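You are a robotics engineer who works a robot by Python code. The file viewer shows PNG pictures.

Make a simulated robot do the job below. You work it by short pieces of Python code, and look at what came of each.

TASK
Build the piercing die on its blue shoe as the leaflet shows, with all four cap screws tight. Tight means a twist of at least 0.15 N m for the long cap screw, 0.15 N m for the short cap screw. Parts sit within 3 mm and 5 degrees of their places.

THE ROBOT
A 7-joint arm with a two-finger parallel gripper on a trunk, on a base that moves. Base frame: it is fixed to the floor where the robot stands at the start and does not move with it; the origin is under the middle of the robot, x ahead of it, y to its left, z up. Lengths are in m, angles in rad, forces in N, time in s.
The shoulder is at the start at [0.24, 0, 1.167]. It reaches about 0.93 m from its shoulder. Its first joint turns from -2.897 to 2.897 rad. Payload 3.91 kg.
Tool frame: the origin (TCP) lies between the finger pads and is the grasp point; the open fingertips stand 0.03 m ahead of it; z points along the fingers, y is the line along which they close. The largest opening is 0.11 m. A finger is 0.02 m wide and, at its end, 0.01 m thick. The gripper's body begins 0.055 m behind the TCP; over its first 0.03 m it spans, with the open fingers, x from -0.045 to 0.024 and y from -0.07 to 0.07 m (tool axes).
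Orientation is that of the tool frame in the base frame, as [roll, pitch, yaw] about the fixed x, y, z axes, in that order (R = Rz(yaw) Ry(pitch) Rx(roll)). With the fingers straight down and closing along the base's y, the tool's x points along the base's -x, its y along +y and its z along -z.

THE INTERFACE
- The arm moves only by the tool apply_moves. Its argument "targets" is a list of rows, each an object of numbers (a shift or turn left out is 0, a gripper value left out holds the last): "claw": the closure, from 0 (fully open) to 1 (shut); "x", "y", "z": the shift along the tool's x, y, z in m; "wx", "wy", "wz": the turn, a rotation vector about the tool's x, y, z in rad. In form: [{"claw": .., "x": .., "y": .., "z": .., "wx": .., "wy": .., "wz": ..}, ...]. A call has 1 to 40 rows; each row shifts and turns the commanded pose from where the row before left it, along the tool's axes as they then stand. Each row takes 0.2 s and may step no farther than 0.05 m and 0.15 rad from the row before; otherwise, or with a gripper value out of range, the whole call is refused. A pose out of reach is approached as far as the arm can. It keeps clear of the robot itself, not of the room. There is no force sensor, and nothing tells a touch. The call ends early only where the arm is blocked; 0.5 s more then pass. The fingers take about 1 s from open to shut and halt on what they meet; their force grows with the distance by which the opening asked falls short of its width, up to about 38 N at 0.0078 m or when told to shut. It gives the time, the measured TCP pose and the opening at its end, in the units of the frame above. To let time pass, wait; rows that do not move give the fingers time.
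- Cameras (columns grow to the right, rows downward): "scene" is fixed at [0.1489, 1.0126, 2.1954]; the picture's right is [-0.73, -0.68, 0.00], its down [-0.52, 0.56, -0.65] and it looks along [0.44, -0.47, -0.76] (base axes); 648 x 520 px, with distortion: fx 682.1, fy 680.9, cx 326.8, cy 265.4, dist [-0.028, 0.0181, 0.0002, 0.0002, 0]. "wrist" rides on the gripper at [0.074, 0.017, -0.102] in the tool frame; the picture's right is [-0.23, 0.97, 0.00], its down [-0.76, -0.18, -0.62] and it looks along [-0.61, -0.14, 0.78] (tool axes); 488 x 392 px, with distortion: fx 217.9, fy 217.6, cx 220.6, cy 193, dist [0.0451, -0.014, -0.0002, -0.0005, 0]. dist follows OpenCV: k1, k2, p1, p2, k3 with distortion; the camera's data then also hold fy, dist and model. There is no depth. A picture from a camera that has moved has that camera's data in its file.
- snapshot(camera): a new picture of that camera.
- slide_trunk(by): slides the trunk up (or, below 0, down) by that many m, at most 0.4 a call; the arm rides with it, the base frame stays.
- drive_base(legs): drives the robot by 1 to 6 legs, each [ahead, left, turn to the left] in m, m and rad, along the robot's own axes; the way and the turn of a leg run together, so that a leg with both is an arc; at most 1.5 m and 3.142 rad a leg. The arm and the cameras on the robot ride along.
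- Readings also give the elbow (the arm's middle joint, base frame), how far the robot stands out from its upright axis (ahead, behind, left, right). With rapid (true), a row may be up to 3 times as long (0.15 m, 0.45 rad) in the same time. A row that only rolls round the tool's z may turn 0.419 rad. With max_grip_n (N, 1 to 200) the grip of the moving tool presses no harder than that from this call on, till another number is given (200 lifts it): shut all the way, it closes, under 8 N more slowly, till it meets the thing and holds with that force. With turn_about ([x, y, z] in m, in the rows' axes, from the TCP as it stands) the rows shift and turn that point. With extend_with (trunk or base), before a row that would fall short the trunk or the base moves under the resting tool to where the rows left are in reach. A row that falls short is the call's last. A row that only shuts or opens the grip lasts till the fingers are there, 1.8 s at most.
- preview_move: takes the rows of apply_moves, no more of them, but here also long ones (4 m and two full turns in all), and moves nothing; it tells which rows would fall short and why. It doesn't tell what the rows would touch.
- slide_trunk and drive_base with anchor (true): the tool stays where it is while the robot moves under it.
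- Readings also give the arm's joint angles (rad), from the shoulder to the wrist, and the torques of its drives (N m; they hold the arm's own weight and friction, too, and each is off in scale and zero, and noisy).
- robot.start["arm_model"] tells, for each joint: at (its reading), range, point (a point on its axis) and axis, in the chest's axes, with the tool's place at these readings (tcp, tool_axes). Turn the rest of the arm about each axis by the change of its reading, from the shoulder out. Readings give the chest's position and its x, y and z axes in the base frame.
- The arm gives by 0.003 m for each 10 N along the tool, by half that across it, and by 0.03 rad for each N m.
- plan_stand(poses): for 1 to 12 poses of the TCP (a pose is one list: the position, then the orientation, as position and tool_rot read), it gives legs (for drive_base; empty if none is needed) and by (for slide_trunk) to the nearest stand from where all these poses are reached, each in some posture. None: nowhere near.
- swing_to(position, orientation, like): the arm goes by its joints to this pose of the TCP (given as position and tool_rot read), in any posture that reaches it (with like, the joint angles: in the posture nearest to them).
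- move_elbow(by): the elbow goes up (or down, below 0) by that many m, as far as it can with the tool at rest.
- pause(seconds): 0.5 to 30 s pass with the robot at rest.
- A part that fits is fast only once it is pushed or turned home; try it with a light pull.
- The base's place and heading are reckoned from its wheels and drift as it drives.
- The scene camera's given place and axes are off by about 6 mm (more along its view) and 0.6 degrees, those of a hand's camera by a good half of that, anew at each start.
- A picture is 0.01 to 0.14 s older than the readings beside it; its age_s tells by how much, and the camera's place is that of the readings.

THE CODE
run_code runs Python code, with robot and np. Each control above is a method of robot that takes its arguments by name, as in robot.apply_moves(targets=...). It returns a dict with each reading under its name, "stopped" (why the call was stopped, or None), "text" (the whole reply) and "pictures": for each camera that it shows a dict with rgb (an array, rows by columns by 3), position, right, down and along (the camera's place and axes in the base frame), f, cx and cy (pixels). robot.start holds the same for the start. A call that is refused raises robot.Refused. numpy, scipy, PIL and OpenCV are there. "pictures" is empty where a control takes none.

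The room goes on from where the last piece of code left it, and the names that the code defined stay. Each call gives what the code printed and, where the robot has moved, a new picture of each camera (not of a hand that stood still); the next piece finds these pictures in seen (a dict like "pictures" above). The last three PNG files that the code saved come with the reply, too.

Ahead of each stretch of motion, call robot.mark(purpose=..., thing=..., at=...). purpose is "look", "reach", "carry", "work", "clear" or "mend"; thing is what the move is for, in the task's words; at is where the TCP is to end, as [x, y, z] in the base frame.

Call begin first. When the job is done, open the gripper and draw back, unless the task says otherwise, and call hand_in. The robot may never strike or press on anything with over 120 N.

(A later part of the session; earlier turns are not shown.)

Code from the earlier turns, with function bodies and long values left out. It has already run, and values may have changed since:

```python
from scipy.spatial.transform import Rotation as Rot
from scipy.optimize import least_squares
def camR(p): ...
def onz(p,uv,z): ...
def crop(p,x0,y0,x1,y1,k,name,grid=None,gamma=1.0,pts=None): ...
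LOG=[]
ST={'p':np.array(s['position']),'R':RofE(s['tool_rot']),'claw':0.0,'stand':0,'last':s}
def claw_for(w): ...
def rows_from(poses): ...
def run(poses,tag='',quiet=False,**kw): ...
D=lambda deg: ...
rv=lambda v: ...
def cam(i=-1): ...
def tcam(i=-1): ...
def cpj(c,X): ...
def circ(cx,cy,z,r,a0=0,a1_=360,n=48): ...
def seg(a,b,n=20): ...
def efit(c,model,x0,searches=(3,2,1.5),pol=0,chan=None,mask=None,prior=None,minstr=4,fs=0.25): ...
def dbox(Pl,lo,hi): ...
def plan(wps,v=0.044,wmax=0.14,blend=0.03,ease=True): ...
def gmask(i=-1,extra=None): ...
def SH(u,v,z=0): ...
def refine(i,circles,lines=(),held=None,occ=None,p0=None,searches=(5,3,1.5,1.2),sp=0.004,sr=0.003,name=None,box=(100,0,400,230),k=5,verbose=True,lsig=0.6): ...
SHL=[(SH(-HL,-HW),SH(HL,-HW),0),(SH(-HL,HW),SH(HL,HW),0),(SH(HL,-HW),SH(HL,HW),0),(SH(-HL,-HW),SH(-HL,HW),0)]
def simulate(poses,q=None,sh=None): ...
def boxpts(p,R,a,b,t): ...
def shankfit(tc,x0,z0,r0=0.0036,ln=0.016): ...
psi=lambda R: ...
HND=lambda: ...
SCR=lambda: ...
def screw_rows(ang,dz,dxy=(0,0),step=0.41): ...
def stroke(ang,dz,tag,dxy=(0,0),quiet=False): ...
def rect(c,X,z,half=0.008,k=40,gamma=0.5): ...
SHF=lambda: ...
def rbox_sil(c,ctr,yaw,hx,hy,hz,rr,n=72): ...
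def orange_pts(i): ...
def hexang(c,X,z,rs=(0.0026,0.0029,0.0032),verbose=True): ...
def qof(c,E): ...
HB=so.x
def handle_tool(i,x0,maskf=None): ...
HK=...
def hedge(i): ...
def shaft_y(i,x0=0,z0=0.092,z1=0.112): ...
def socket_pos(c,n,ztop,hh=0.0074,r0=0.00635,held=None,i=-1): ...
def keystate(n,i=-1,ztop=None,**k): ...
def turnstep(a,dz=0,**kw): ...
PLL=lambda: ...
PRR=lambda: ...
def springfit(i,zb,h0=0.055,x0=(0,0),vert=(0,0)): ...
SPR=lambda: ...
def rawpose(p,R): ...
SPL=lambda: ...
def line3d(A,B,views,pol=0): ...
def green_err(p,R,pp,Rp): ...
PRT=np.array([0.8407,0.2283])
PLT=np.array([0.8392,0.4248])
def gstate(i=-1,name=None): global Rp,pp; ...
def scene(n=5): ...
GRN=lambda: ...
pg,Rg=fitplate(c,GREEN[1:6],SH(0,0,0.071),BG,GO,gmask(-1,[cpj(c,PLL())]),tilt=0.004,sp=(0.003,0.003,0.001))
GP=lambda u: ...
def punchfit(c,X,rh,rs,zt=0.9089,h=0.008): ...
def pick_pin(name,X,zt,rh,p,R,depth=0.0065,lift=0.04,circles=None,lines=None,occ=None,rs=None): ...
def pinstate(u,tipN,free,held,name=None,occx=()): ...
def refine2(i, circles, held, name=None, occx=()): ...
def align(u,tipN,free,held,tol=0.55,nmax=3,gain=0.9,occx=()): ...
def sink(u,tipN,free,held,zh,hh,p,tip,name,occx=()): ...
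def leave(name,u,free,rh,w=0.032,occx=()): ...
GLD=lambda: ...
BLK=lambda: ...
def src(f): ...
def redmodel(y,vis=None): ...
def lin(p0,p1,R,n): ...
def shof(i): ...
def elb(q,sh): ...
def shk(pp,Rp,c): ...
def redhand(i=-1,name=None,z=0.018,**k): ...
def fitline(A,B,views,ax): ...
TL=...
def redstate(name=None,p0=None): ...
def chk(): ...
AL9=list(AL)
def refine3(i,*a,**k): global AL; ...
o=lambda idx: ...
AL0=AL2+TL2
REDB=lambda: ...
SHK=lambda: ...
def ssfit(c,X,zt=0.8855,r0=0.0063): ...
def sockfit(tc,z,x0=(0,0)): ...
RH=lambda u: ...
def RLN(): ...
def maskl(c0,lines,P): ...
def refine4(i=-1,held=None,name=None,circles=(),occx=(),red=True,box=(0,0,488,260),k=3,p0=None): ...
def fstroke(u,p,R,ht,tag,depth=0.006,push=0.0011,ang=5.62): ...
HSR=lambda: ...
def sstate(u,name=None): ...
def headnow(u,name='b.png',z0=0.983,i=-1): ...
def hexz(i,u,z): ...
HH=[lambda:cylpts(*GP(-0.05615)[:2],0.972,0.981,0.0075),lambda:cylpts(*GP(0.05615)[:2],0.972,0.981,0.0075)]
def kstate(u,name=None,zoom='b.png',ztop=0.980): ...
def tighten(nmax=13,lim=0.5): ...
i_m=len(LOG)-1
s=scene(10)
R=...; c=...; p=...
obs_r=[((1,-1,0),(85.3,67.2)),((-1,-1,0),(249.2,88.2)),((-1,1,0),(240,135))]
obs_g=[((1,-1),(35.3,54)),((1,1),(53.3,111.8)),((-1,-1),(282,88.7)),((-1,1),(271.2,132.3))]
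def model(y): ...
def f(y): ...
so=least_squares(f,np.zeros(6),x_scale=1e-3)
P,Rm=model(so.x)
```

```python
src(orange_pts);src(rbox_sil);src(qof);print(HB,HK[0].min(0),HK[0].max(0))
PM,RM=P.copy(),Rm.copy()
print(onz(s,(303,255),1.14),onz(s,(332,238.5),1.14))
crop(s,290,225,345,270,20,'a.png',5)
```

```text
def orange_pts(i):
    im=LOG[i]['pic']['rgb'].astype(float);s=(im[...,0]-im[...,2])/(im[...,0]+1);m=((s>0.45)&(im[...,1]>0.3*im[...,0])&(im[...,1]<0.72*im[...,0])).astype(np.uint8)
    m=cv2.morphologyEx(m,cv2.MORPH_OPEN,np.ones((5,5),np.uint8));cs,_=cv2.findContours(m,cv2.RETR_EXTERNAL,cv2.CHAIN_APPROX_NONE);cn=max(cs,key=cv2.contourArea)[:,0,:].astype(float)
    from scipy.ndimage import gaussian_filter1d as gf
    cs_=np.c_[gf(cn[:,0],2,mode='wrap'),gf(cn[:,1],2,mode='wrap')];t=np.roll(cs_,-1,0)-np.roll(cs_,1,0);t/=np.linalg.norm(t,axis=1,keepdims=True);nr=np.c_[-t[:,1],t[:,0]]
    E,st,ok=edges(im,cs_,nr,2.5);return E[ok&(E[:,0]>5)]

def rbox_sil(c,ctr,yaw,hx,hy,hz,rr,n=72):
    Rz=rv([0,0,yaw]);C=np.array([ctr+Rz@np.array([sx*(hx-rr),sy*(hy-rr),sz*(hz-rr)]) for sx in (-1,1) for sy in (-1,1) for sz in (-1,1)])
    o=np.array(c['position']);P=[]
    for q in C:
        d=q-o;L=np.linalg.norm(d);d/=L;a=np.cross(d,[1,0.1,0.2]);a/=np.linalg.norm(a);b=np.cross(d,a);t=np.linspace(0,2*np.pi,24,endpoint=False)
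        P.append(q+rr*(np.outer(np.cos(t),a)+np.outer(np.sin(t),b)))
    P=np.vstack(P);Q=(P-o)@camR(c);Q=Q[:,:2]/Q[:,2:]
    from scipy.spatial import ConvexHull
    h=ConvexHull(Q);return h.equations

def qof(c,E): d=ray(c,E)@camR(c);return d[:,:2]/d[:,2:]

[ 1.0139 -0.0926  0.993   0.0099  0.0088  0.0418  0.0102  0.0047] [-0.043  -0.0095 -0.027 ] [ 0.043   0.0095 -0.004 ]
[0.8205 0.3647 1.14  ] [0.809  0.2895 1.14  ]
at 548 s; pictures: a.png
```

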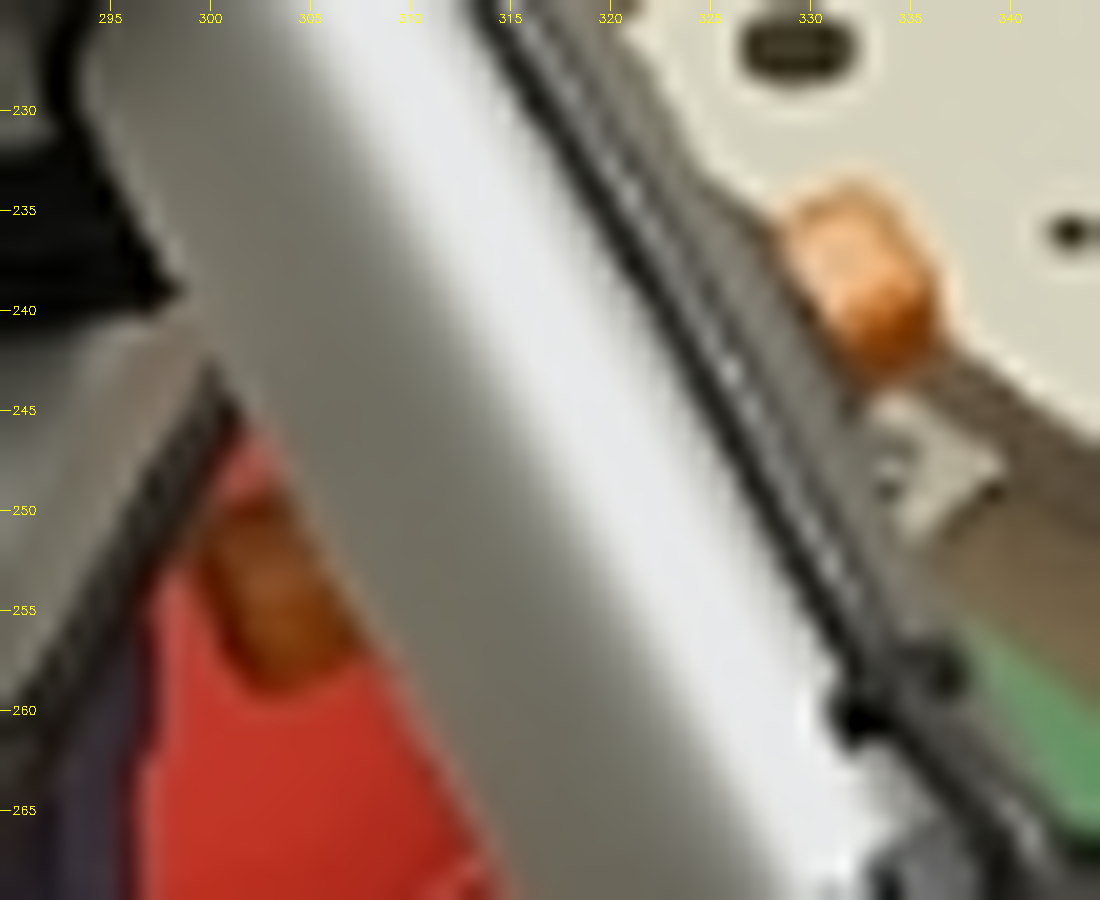

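```python
from scipy.spatial import ConvexHull
def rb_pts(c,ctr,Rk,n=16):
    hw,hl,hz,rr=HB[4:];C=np.array([ctr+Rk@np.array([sx*(hl-rr),sy*(hw-rr),sz*(hz-rr)]) for sx in (-1,1) for sy in (-1,1) for sz in (-1,1)])
    o=np.array(c['position']);P=[];t=np.linspace(0,2*np.pi,n,endpoint=False)
    for q in C:
        d=q-o;d/=np.linalg.norm(d);a=np.cross(d,[1,0.1,0.2]);a/=np.linalg.norm(a);b=np.cross(d,a);P.append(q+rr*(np.outer(np.cos(t),a)+np.outer(np.sin(t),b)))
    return np.vstack(P)
def sil(c,P,E):
    Q=(P-np.array(c['position']))@camR(c);eq=ConvexHull(Q[:,:2]/Q[:,2:]).equations;return (qof(c,E)@eq[:,:2].T+eq[:,2]).max(1)*c['f']
def keypose(y):   # tool-like frame: z from handle to tip
    Rk=rv([y[0],y[1],0])@D(y[2]);tip=TIP0+y[3:6];return tip-Rk[:,2]*0.1418,Rk,tip
TIP0=PM+RM@np.array([0.05615,0,0.0257-0.0048])
Ew=orange_pts(i_m);Ew=Ew[::2]
Es=np.array([(299.3,251.5),(300.3,255),(302,258.3),(303.5,259.2),(306,258.2),(302.5,249.2),(329,235.8),(332.2,233.6),(334.5,236),(336.3,239.5),(335.5,242.3)])
Esh=np.array([(106.0,103),(101.5,115),(96.5,127),(92,137),(113.2,104),(110.3,115),(106.8,127),(103.6,139)])
def fk_(y):
    ctr,Rk,tip=keypose(y);r=list(sil(c,rb_pts(c,ctr,Rk),Ew)/0.7)+list(sil(s,rb_pts(s,ctr,Rk),Es)/0.7)
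    S=np.vstack([circ(0,0,z_,0.003,n=24)[0] for z_ in (0.0,0.1418)])@Rk.T+ctr
    r+=list(sil(c,S,Esh)/0.5);return np.r_[r,y[3:6]/0.0007]
so=least_squares(fk_,[-0.2,-0.05,262,0,0,0],loss='cauchy',f_scale=1.5,x_scale=[0.01,0.01,1,1e-3,1e-3,1e-3]);print(so.x,np.median(abs(so.fun)),so.fun[-22:].round(1))
ctr,Rk,tipw=keypose(so.x);print('handle centre',ctr,'axis',Rk[:,2],'tip',tipw,'plate normal',RM[:,2],'angle',np.degrees(np.arccos(-Rk[:,2]@RM[:,2])))
crop(c,0,60,260,220,5,'a.png',10,pts=np.vstack([cpj(c,rb_pts(c,ctr,Rk,40)),cpj(c,seg(ctr,tipw,40)[0])]))
crop(s,290,225,345,270,16,'b.png',5,pts=cpj(s,rb_pts(s,ctr,Rk,12)))
```

```text
[ -0.3183  -0.1369 249.6586  -0.      -0.0009   0.0009] 0.6357031234397109 [-1.2 -2.  -1.8 -0.7 -0.4 -0.5 -0.9  0.7  0.7  0.9 -0.5 -1.  -1.6 -1.5 -0.7 -0.8 -1.1 -1.9 -2.1 -0.1 -1.3  1.3]
handle centre [0.8206 0.3228 1.131 ] axis [ 0.1342 -0.3119 -0.9406] tip [0.8396 0.2785 0.9976] plate normal [-0.0277  0.1424  0.9894] angle 11.82599750922069
at 548 s; pictures: a.png, b.png
```

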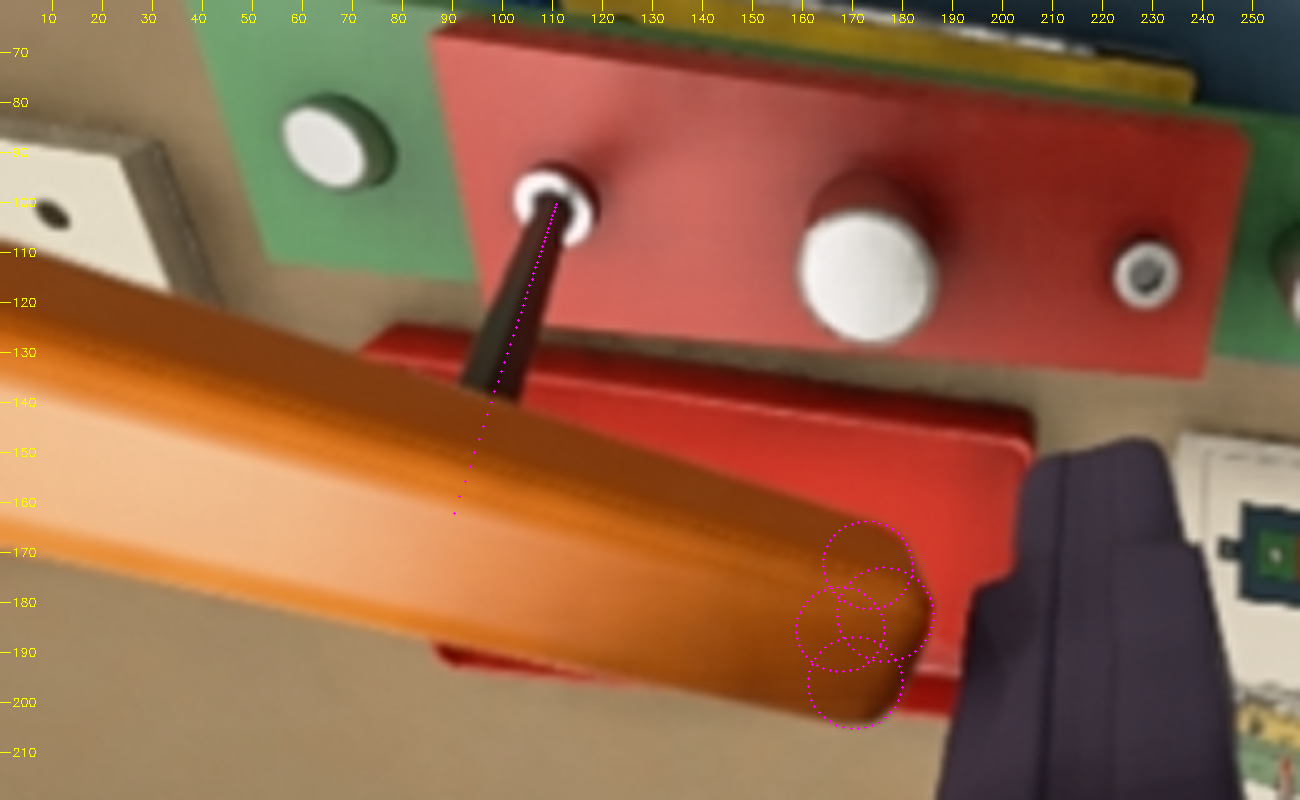

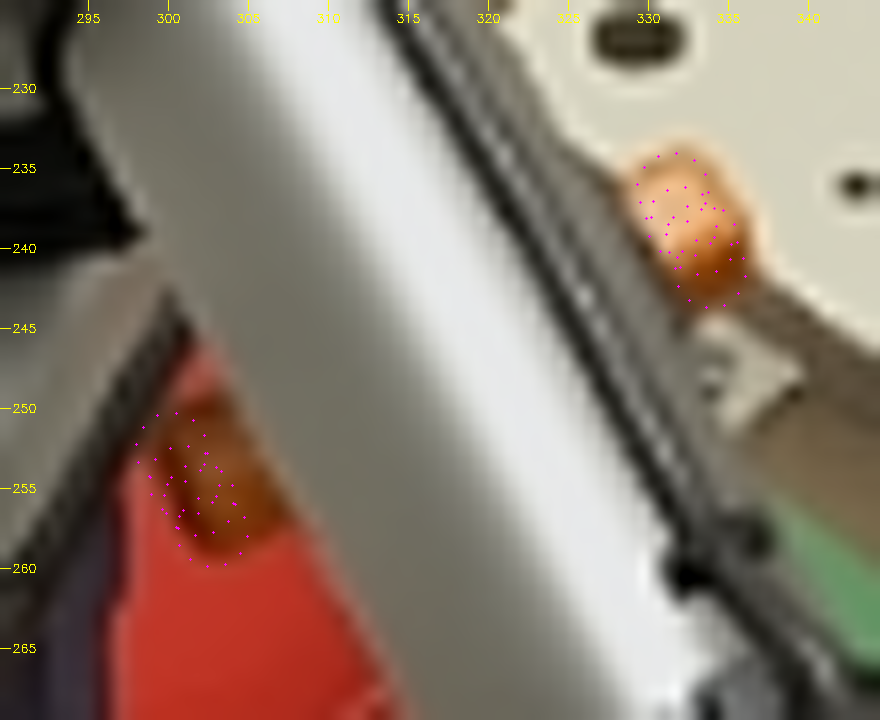

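```python
KC,KR=ctr.copy(),Rk.copy()
HP=np.array([KC+KR@np.array([x,y,z]) for x in np.linspace(-0.0418,0.0418,22) for y in (-0.0088,0,0.0088) for z in (-0.0102,0,0.0102)])
def hclear(p_,R_,w):
    Pl=(HP-p_)@R_;h=w/2+0.0012
    return min(min(dbox(Pl,(-0.0105,lo,0.0),(0.0105,hi,0.031)) for lo,hi in ((h,h+0.0115),(-h-0.0115,-h))),min(dbox(Pl,(-0.012,lo,-0.055),(0.012,hi,0.012)) for lo,hi in ((h,h+0.019),(-h-0.019,-h))),
               dbox(Pl,(-0.045,-0.07,-0.15),(0.035,0.07,-0.055)),dbox(Pl,(0,-0.015,-0.135),(0.105,0.05,-0.085)))
print('now',hclear(p,R,0),'est-cmd',p-ST['p'])
off=p-ST['p'];Rc=rv([0.002,-0.008,0])
pre=KC-KR[:,2]*0.042
ps=plan([(ST['p']+[0.004,0.014,0.012],None,None),(ST['p']+[0.002,0.016,0.085],None,None),(pre-KR[:,2]*0.025-off,Rc@KR,claw_for(0.05)),(pre-off,Rc@KR,None)],v=0.035,blend=0.012,wmax=0.13)
print([(round(hclear(x[0]+off,x[1],0),3),round(hclear(x[0]+off,x[1],0.05),3),round(x[2],2)) for x in ps])
q=simulate(ps);q=simulate(lin(pre,KC+KR[:,2]*0.0155,KR,3),q=q)
print(robot.preview_move(targets=rows_from(ps))['text'])
```

```text
now 0.0008658897826377132 est-cmd [ 0.0015  0.0005 -0.0004]
[(np.float64(0.011), np.float64(0.003), 1.0), (np.float64(0.017), np.float64(0.005), 1.0), (np.float64(0.032), np.float64(0.023), 1.0), (np.float64(0.035), np.float64(0.031), 0.55), (np.float64(0.034), np.float64(0.032), 0.55), (np.float64(0.032), np.float64(0.031), 0.55), (np.float64(0.031), np.float64(0.031), 0.55), (np.float64(0.029), np.float64(0.031), 0.55), (np.float64(0.028), np.float64(0.031), 0.55), (np.float64(0.026), np.float64(0.031), 0.55), (np.float64(0.015), np.float64(0.023), 0.55), (np.float64(0.001), np.float64(0.017), 0.55)]
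sim q [-1.91  1.83  1.17  2.08 -2.26 -1.55 -1.51] elbow [0.439 0.46  1.274] min clear [0.527 0.513 0.291 0.271 0.204 0.261] err 0.0
sim q [-1.89  1.78  1.27  2.17 -2.17 -1.45 -1.55] elbow [0.448 0.467 1.255] min clear [0.543 0.559 0.317 0.297 0.211 0.286] err 0.0
every row is in reach
at 548 s; pictures: scene, wrist
```

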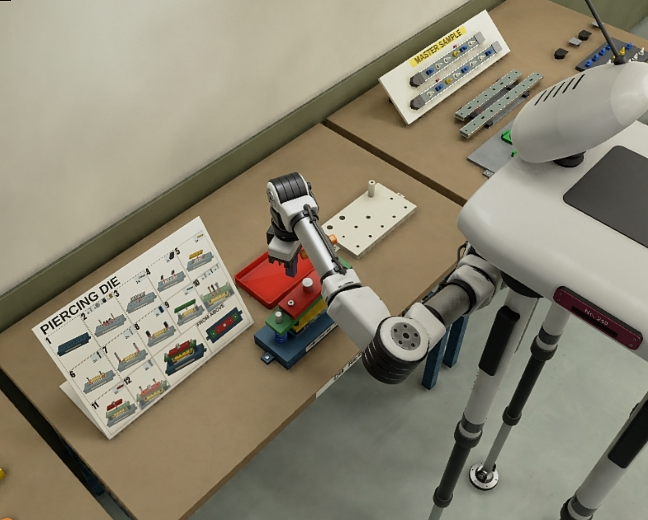

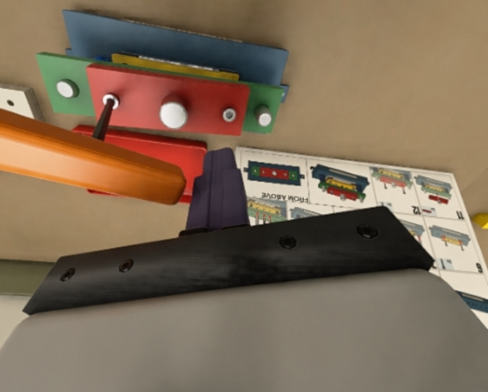

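```python
robot.mark(purpose="mend",thing="hex key",at=[float(v) for v in KC+KR[:,2]*0.0155])
r=run(ps,'key regrip hover')
def hfit(i,x0,use_shaft=False):
    tc=tcam(i);E=orange_pts(i);E=E[gmask(i)(E)]
    def g(y): return np.r_[sil(tc,rb_pts(tc,y[:3],rv(y[3:6])),E)/0.5,y[3:5]/0.03]
    so=least_squares(g,x0,loss='cauchy',f_scale=1.0,x_scale=[1e-3]*3+[0.01]*3);print('handle in tool',(so.x[:3]*1e3).round(2),'rot',(so.x[3:]*1e3).round(1),'med',np.median(abs(so.fun)).round(2),len(E));return so.x
hk=hfit(-1,[0,0,0.042,0,0,0]);tc=tcam()
crop(tc,130,40,310,230,6,'a.png',10,pts=np.vstack([cpj(tc,rb_pts(tc,hk[:3],rv(hk[3:]),30)),cpj(tc,seg(hk[:3],hk[:3]+rv(hk[3:])[:,2]*0.1418,30)[0])]))
```

```text
t 550.3 pos [0.8161 0.3378 1.1716] err [2.7 2.4 0.7] rot [-2.9  4.7  1.6] w 0.0506 stop None view 296
   q [-1.902, 1.836, 1.176, 2.065, -2.271, -1.555, -1.501] tq [-0.05, 8.06, -4.89, -4.18, -0.27, 0.02, 0.23] elbow z 1.279
handle in tool [-0.56 -0.93 43.05] rot [49.8 30.8 -7.8] med 0.91 244
at 550 s; pictures: scene, wrist, a.png
```

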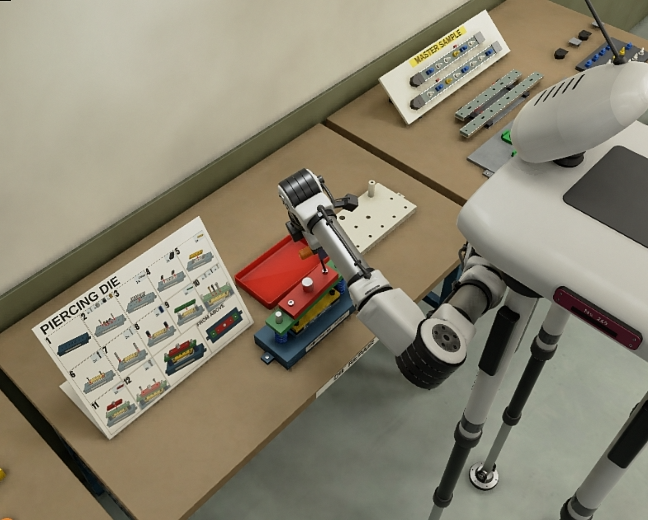

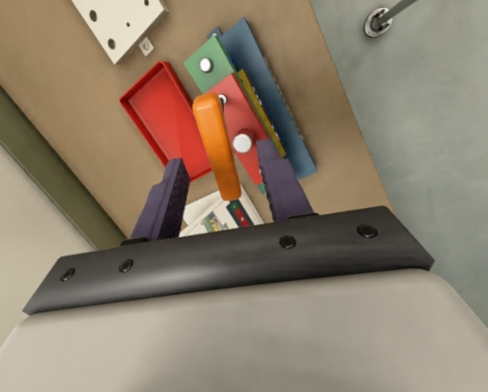

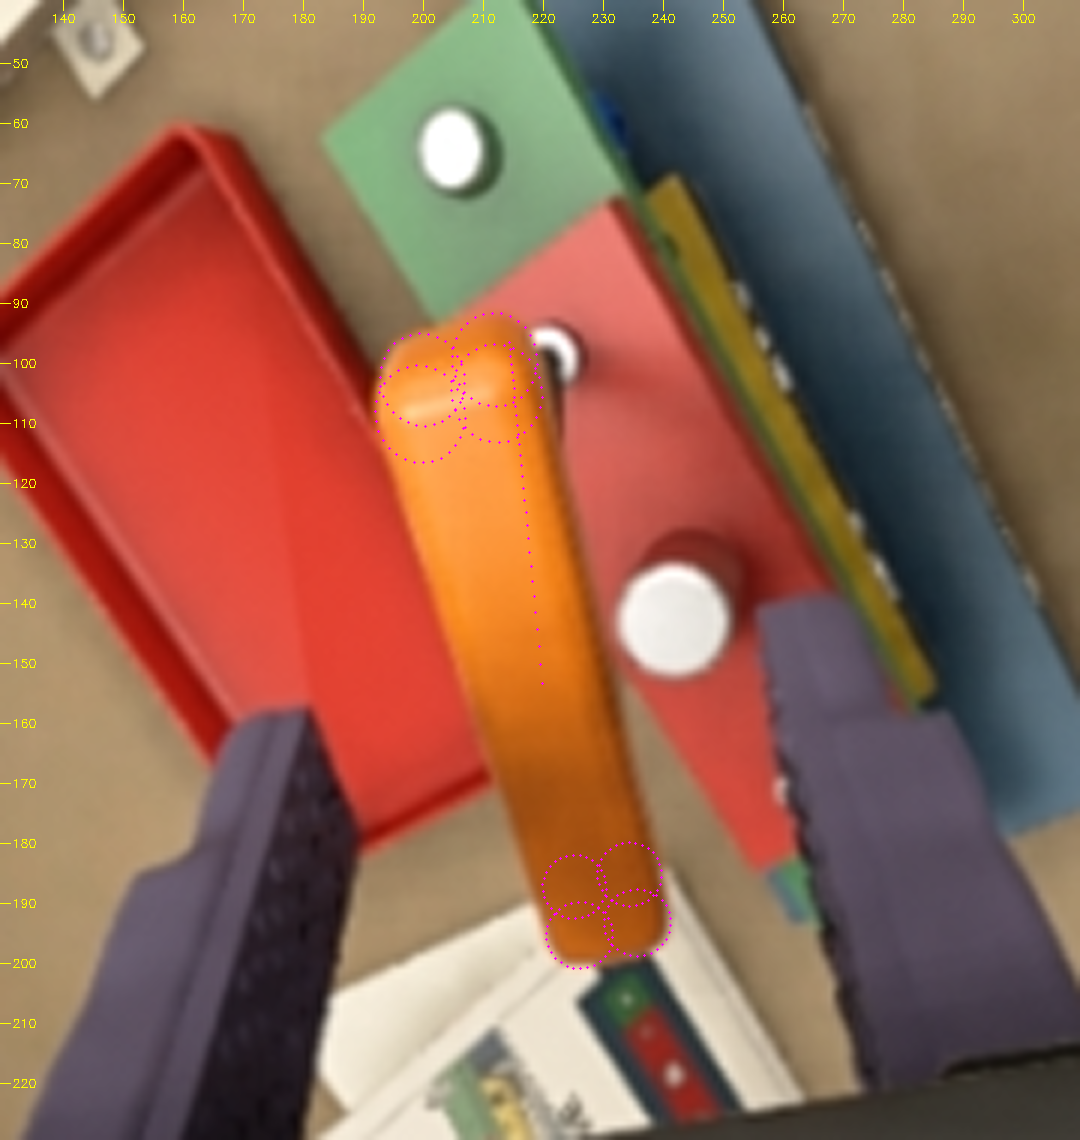

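```python
p0=ST['p'].copy();R0=ST['R'].copy();dd=np.array([-0.0006,-0.0009,0.0585])
r=run([(p0+R0@(dd*[1,1,k]),R0,None) for k in (0.45,0.85,1.0)],'key regrip')
hk=hfit(-1,[0,0,-0.0155,0,0,0]);tc=tcam()
hk4=handle_tool(-1,np.r_[0,0,-0.0155,0],gmask(-1))
crop(tc,150,80,290,240,6,'a.png',10,pts=np.vstack([cpj(tc,rb_pts(tc,np.array([0,0,-0.0155]),np.eye(3),30)),cpj(tc,circ(0,0,0.121,0.0063)[0])]))
s=scene(10);crop(s,275,255,360,345,12,'b.png',10,gamma=0.7)
```

```text
t 551.3 pos [0.8241 0.3185 1.1183] err [1.4 1.  2.3] rot [-2.2  6.5  1.1] w 0.0506 stop None view 297
   q [-1.883, 1.801, 1.276, 2.157, -2.185, -1.447, -1.539] tq [-0.61, 7.33, -4.71, -2.72, -0.22, 0.11, 0.19] elbow z 1.2574
handle in tool [ -0.53  -0.22 -13.89] rot [  3.5  13.3 -10. ] med 1.07 251
handle in tool [-0.0008 -0.0003 -0.0135 -0.0126] med 0.58 251
at 551 s; pictures: scene, wrist, a.png, b.png
```

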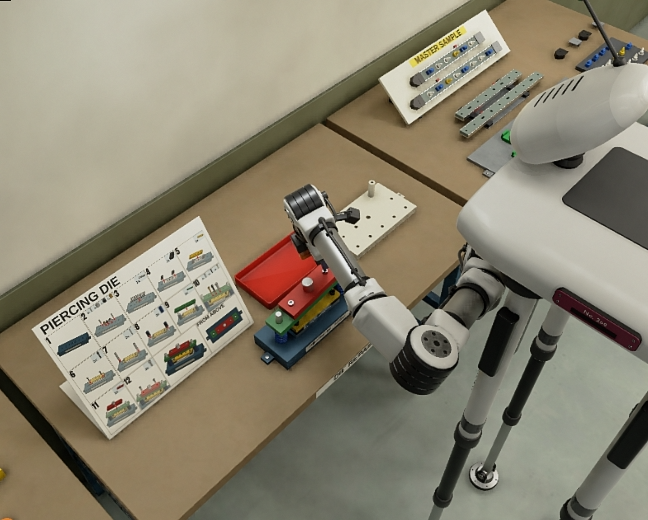

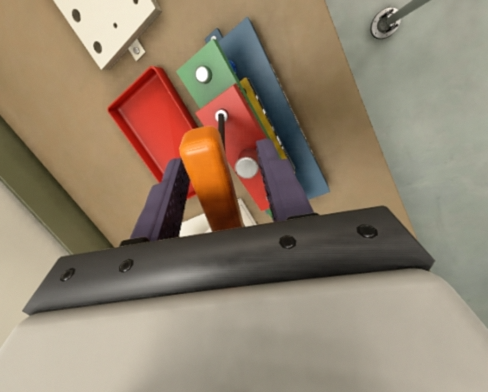

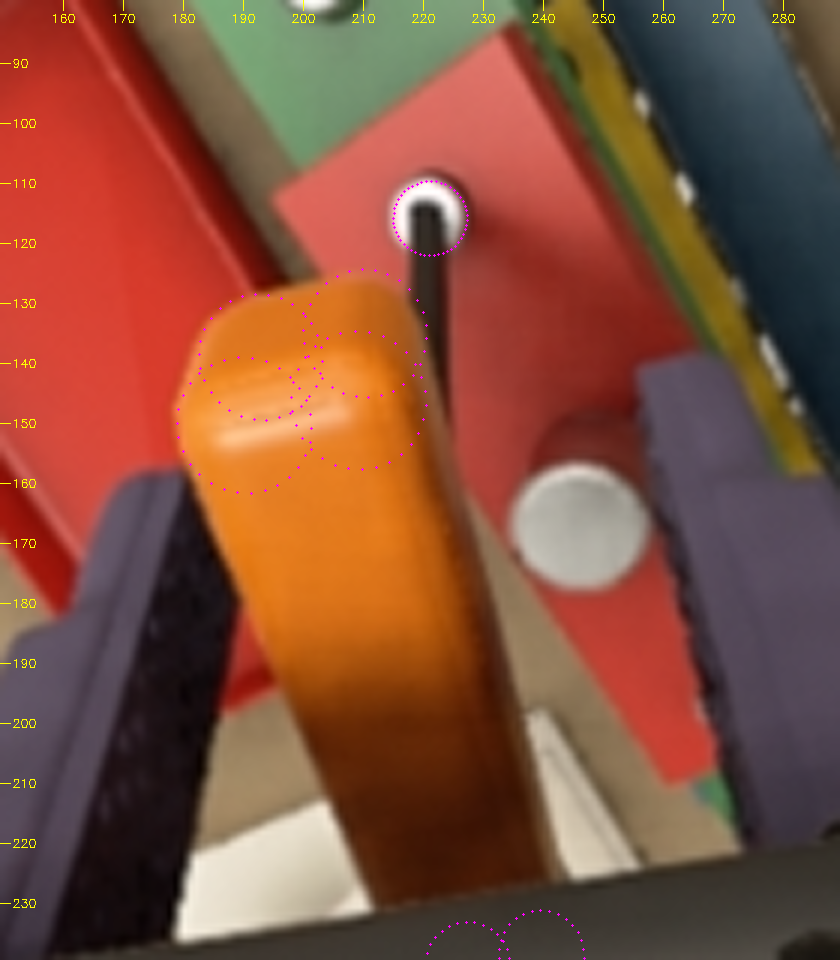

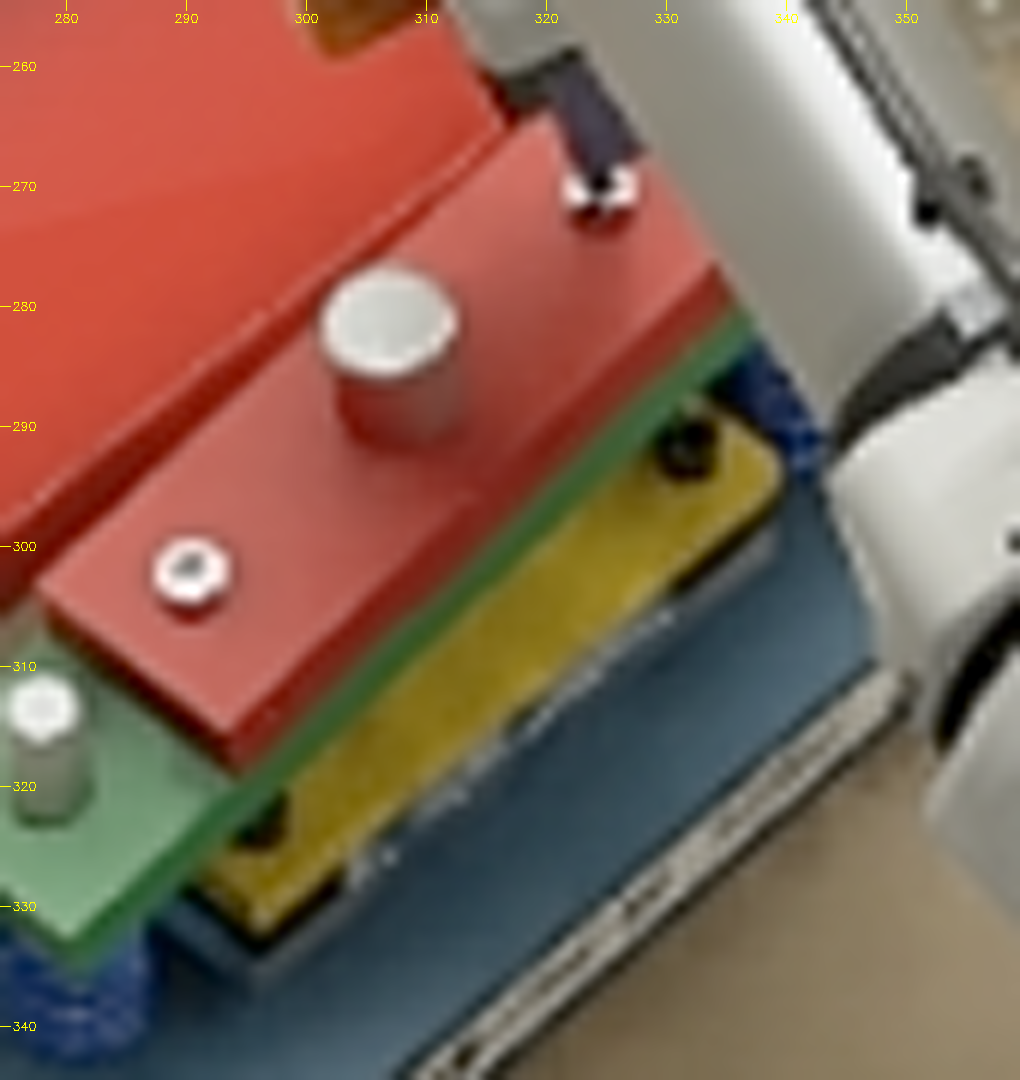

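```python
pp_=ST['p']+ST['R']@np.array([-0.0005,-0.0003,0.0012])
r=run([(pp_,ST['R'],1.0),(pp_,ST['R'],None)],'key closed 3')
assert 0.0155<r['gripper_width']<0.0195
from scipy.spatial.transform import Slerp
piv=np.array([0,0,0.124]);Rnow=ST['R'].copy();S0=ST['p']+Rnow@piv   # commanded socket point
sockW=lambda P_,R_:P_+R_@np.array([0.05615,0,0.0257-0.0025])
print('socket cmd',S0,'model',sockW(PM,RM),'seated',sockW(pg,Rg))
offS=S0-sockW(PM,RM)
dR=Rot.from_matrix(RM@Rg.T).as_rotvec()
YK=249.2
def platepose(t):   # t=1 cocked, 0 seated; the left end stays on its spring
    R_=rv(dR*t)@Rg;Lp=(pg+Rg@[-0.09827,0,0])*(1-t)+(PM+RM@[-0.09827,0,0])*t;return Lp+R_@[0.09827,0,0],R_
def keyat(t,push=0.0):
    P_,R_=platepose(t);Rt_=Rc@rv([dR[0]*t,dR[1]*t,0])@D(YK);return sockW(P_,R_)+offS+Rt_[:,2]*push-Rt_@piv,Rt_
p1,R1=keyat(1.0,0.001)
sl=Slerp([0,1],Rot.from_matrix([Rnow,R1]));ps=[]
for k in (0.25,0.5,0.75,1.0):
    Rk_=sl(k).as_matrix();ps.append((S0+R1[:,2]*0.001*k-Rk_@piv,Rk_,None))
robot.mark(purpose="mend",thing="green and red plates",at=[0.841,0.271,1.101])
ps+=[(*keyat(t,0.0015),None) for t in (0.9,0.8,0.7)]
r=run(ps,'uncock 1')
```

```text
t 552.3 pos [0.8247 0.3185 1.1168] err [1.4 1.  2. ] rot [-2.2  6.5  1.1] w 0.0172 stop None view 298
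   q [-1.883, 1.799, 1.279, 2.159, -2.182, -1.445, -1.539] tq [0.01, 8.17, -4.91, -3.62, -0.39, 0.04, 0.19] elbow z 1.2574
socket cmd [0.8409 0.2791 0.9982] model [0.8396 0.2797 0.999 ] seated [0.8409 0.2706 0.9776]
t 554.1 pos [0.8392 0.2884 1.1159] err [1.2 0.4 2.2] rot [-0.4  4.8  0.6] w 0.0172 stop None view 299
   q [-1.721, 1.909, 1.29, 2.192, -2.08, -1.522, -1.73] tq [-1.04, 6.91, -5.21, -3.84, 0.05, -0.06, 0.21] elbow z 1.2962
at 554 s; pictures: scene, wrist
```

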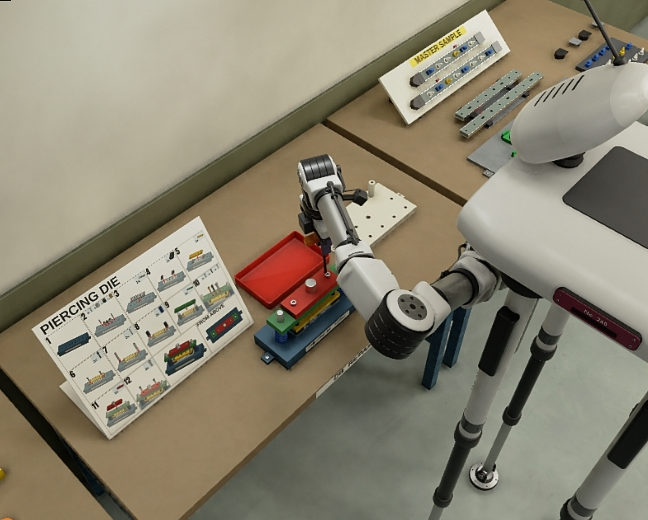

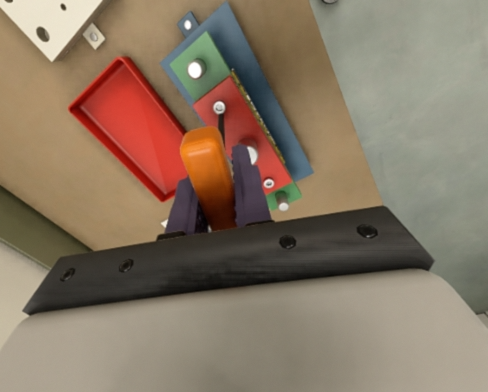

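```python
def fixedpose(i=-1,name=None,held=None):
    c0=cam(i);ps_=psi(LOG[i]['R']);far=(AL0 if 225<ps_<345 else (AL9+TL if 45<ps_<135 else AL0[1:3]))
    big=boxpts(pg+[0,0,0.022],Rg,0.122,0.028,0.04)
    return refine(i,[],maskl(c0,SHL+far,big),held=held,occ=[],name=name,box=(0,0,488,260),k=3,lsig=0.6,searches=(4,2,1.2),p0=LOG[i]['p']+[-0.0005,-0.0015,-0.0003])
p,R,c=fixedpose(-1,'a.png',HK)
def modelpts(P_,R_):
    W=lambda u,v,z:P_+R_@np.array([u,v,z]);L_=[]
    for (a,b,z) in ((0.1185,0.0251,0),(0.0741,0.0251,0.0177)):
        cs=[W(a,b,z),W(a,-b,z),W(-a,-b,z),W(-a,b,z)];L_+=[seg(cs[k],cs[(k+1)%4],30)[0] for k in range(4)]
    L_+=[circ(u,0,0.0257,0.0063,n=16)[0]@R_.T+P_ for u in (0.05615,-0.05615)]+[circ(0,0,0.0451,0.0122,n=24)[0]@R_.T+P_]
    return np.vstack(L_)
pil=np.vstack([circ(*PRT,0.9816,0.0072,n=20)[0],circ(*PLT,0.9816,0.0072,n=20)[0]])
crop(c,150,15,320,225,6,'b.png',10,gamma=0.8,pts=cpj(c,np.vstack([modelpts(pg,Rg),pil])))
```

```text
refine: est-cmd [-0.18 -0.81  0.93] rot-cmd [ 0.7  7.8 -2.8] sd [0.56 0.69 0.38 2.57 1.92 1.51] inl 308 / 312 dr []
at 554 s; pictures: a.png, b.png
```

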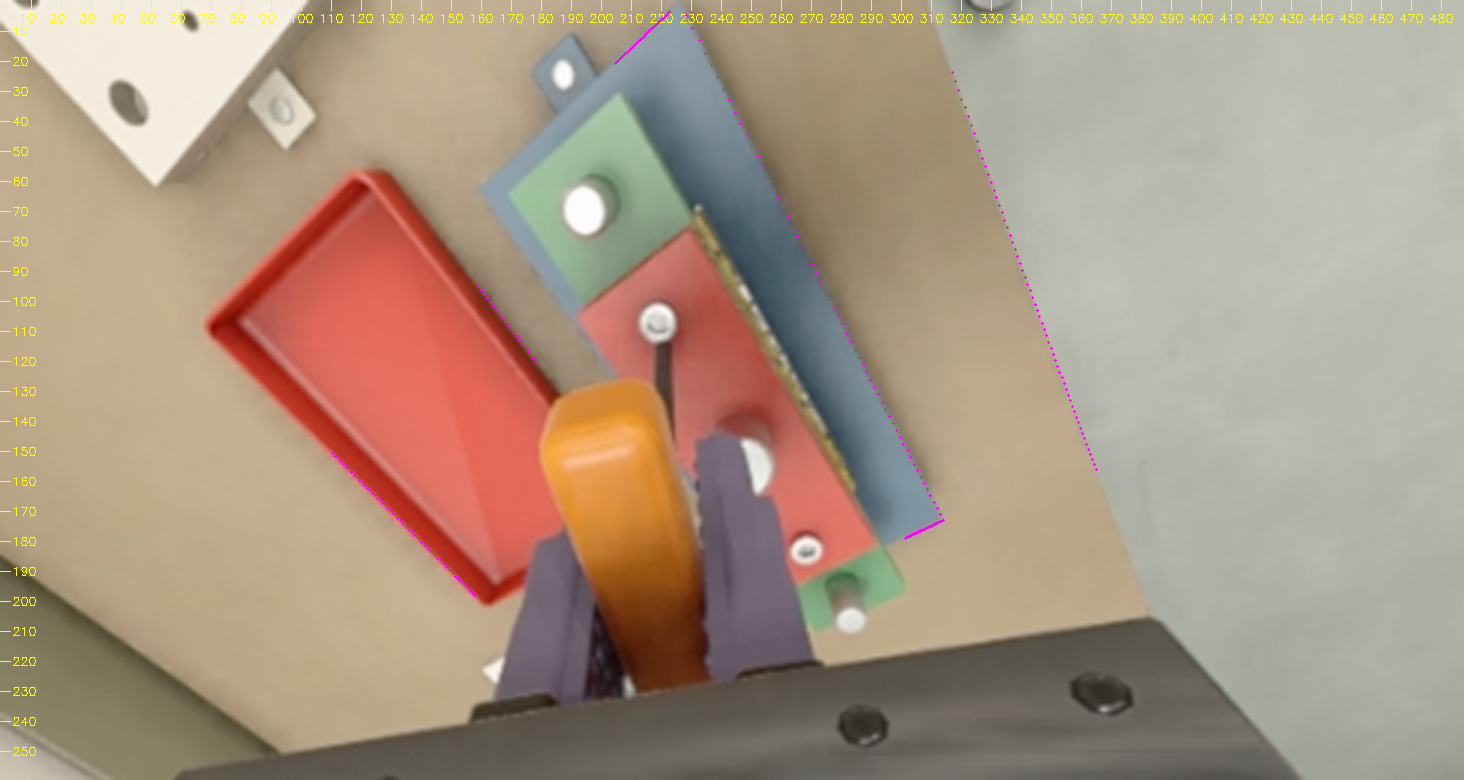

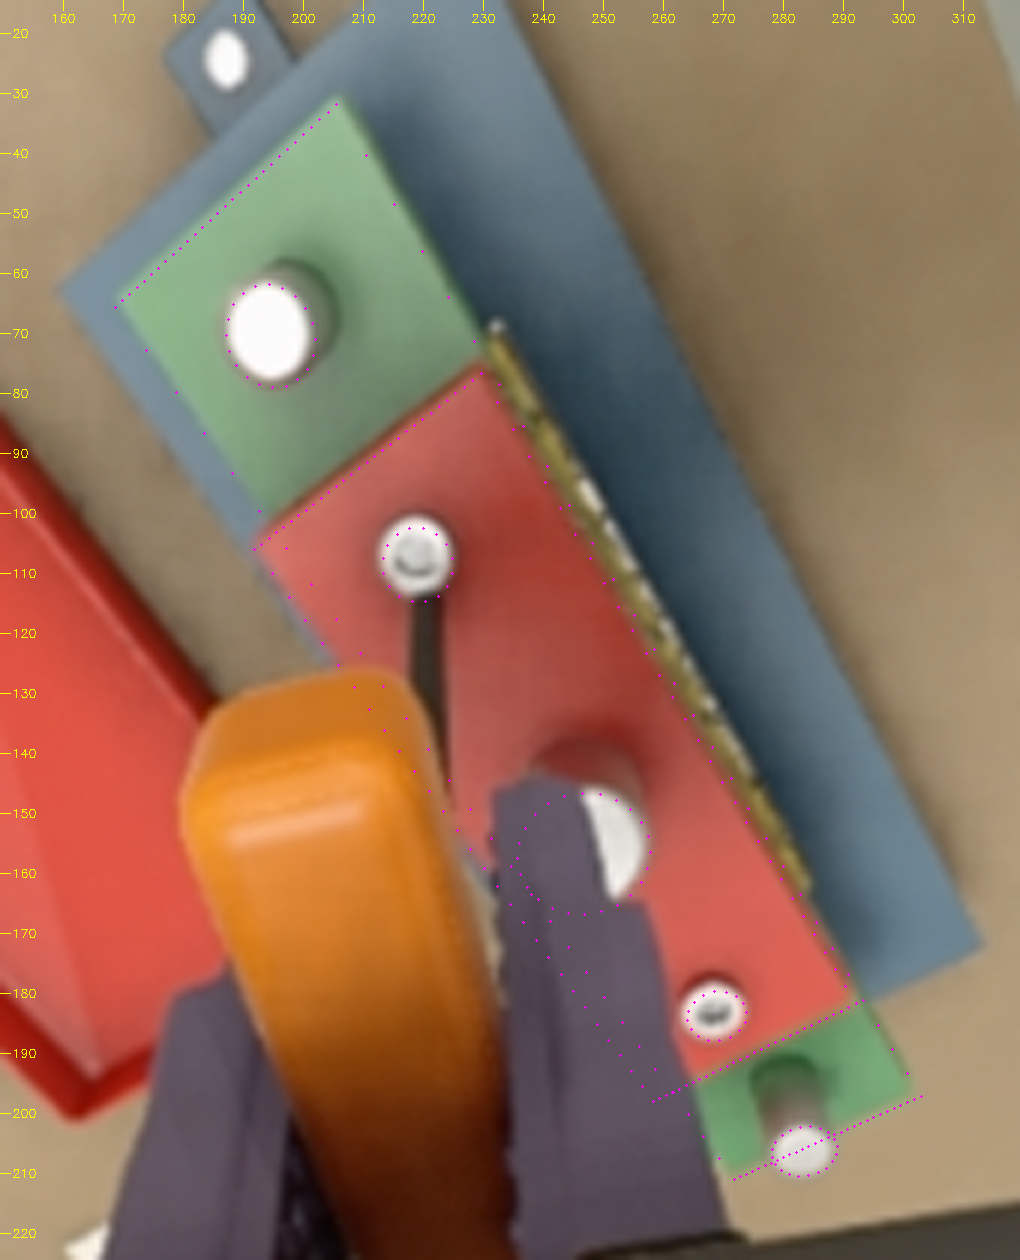

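```python
def platefit(i,held=HK):
    p,R,c=fixedpose(i,None,held)
    pe,Re,ce=refine4(i,held,None,occx=HH)
    out=[]
    for X,z,r_ in ((PRT,0.9816,0.0068),(PLT,0.9816,0.0068),(GP(-0.05615)[:2],0.980,0.0062),(GP(0.05615)[:2],0.980,0.0062)):
        xx,inf=efit(ce,lambda y:circ(y[0],y[1],z,y[2],n=36),[*X,r_],searches=(2,1.5),pol=-1,prior=lambda y:[(y[2]-r_)*1e3]);out.append(((xx[:2]-X)*1e3).round(1).tolist()+[round(xx[2]*1e3,2)])
    print('view',i,'all-features minus shoe-only pose',((pe-p)*1e3).round(2),'pillarR,pillarL,headR,headL',out);return pe,Re,ce
platefit(291);platefit(292);p,R,c=platefit(-1)
for u in (-0.05615,0.05615):
    H=hexz(-1,u,0.980);print(u,round(np.degrees(np.angle(H))/6%60,1),round(abs(H)*100,1))
tc=tcam();print(shaft_y(-1,0.0));xx,inf=shankfit(tc,0.0,0.127,0.003,0.02);print('tip fit',xx,inf['rms'],inf['n']);print(hedge(-1),hedge(292),hedge(298))
s=scene(10);crop(s,255,255,360,350,11,'a.png',10,gamma=0.7)
```

```text
refine: est-cmd [-0.66  0.33  0.39] rot-cmd [-3.7  8.5  1.2] sd [0.57 0.63 0.4  2.48 1.95 1.48] inl 309 / 316 dr []
refine: est-cmd [-0.14  0.2   0.27] rot-cmd [-3.2 10.   2.4] sd [0.23 0.25 0.28 1.33 1.06 1.13] inl 633 / 705 dr []
view 291 all-features minus shoe-only pose [ 0.53 -0.13 -0.11] pillarR,pillarL,headR,headL [[0.9, 0.4, np.float64(6.33)], [0.1, 1.0, np.float64(6.61)], [0.2, 0.0, np.float64(6.33)], [0.2, -0.0, np.float64(6.52)]]
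refine: est-cmd [-0.6   0.39  1.09] rot-cmd [-2.4  9.3  1.4] sd [0.56 0.61 0.4  2.45 1.94 1.47] inl 311 / 315 dr []
refine: est-cmd [0.11 0.76 1.2 ] rot-cmd [-3.7 11.4  2.5] sd [0.23 0.24 0.27 1.32 1.07 1.11] inl 629 / 706 dr []
view 292 all-features minus shoe-only pose [0.71 0.38 0.11] pillarR,pillarL,headR,headL [[0.8, 0.4, np.float64(6.3)], [0.0, 0.9, np.float64(6.57)], [0.2, -0.1, np.float64(6.32)], [0.3, 0.2, np.float64(6.55)]]
refine: est-cmd [-0.18 -0.81  0.93] rot-cmd [ 0.7  7.8 -2.8] sd [0.56 0.69 0.38 2.57 1.92 1.51] inl 308 / 312 dr []
refine: est-cmd [0.82 0.95 1.22] rot-cmd [-4.5 11.  -0.9] sd [0.24 0.28 0.27 1.4  1.09 1.11] inl 620 / 709 dr []
view -1 all-features minus shoe-only pose [1.   1.76 0.29] pillarR,pillarL,headR,headL [[0.7, 0.4, np.float64(6.52)], [0.6, 0.5, np.float64(6.46)], [0.1, -0.2, np.float64(6.23)], [0.6, -0.3, np.float64(6.52)]]
-0.05615 51.2 1.9
0.05615 46.7 2.4
(array([-0.0004,  0.0028]), 0.04537130008783719, 24)
tip fit [-0.0004  0.1245  0.0027  0.0021] 0.059217807291781235 38
[np.float64(-0.67), np.float64(0.81), np.float64(-1.27)] [np.float64(2.14), np.float64(2.71), np.float64(0.14)] [np.float64(-0.88), np.float64(0.88), np.float64(-1.35)]
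at 554 s; pictures: a.png
```

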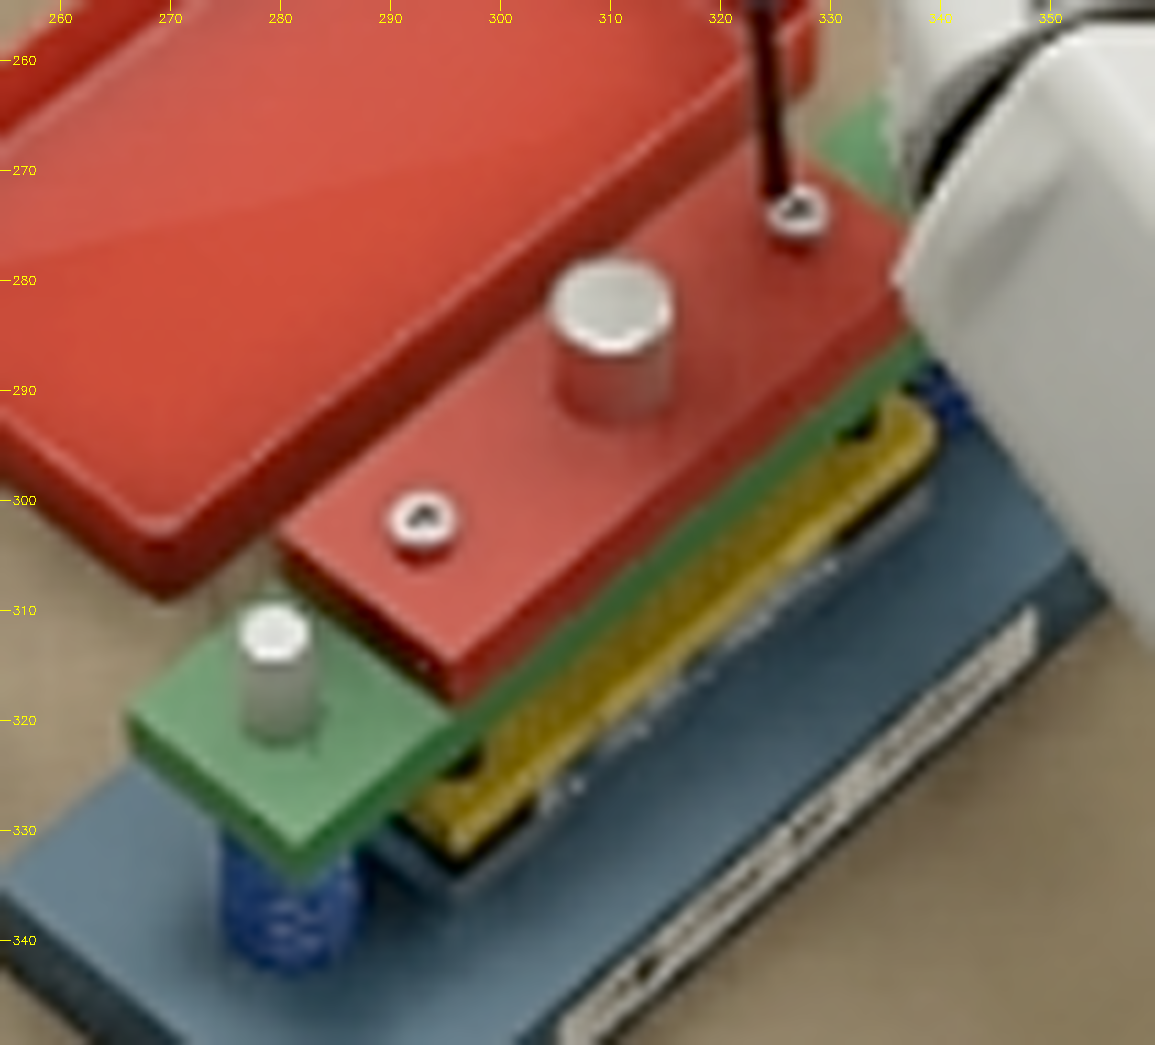

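```python
tipK=np.array([-0.0008,-0.0005,0.1268])
robot.mark(purpose="mend",thing="short cap screw",at=[0.841,0.271,1.102])
err=p-ST['p'];Rn=rv([0.004,-0.009,0])@D(252);Rtrue=D(252)
pt=np.r_[GP(-0.05615)[:2],0.983]-Rtrue@tipK-err
print(ST['p'],pt,(p+R@tipK))
sl=Slerp([0,1],Rot.from_matrix([ST['R'],Rn]));p0=ST['p'].copy()
r=run([(p0+(pt-p0)*[0.6,0.6,0.3],sl(0.6).as_matrix(),None),(pt,Rn,None)],'key over R2')
p,R,c,Hw,tip=kstate(-0.05615);print(shaft_y(-1,-0.0008))
```

```text
[0.838  0.288  1.1137] [0.8394 0.269  1.1086] [0.8417 0.2765 0.9888]
t 555.0 pos [0.8395 0.2711 1.1089] err [0.1 2.  0.3] rot [-0.9 -1.   1.2] w 0.0172 stop None view 300
   q [-1.651, 1.918, 1.288, 2.248, -2.007, -1.555, -1.899] tq [-0.78, 7.3, -4.6, -4.96, 0.0, -0.16, 0.27] elbow z 1.303
refine: est-cmd [0.58 1.19 0.02] rot-cmd [-6.4  4.9  1.4] sd [0.24 0.24 0.28 1.35 1.1  1.15] inl 581 / 706 dr []
head seen-nominal [ 0.4  -0.02] r 6.33 30 | head in tool [ -0.88  -0.6  128.6 ] head-tip world [ 0.13  0.04 -1.8 ] psi 252.1 tilt [ 4.1 -2.4]
(array([-0.0007,  0.0028]), 0.09506886192462606, 24)
at 555 s; pictures: scene, wrist, b.png
```

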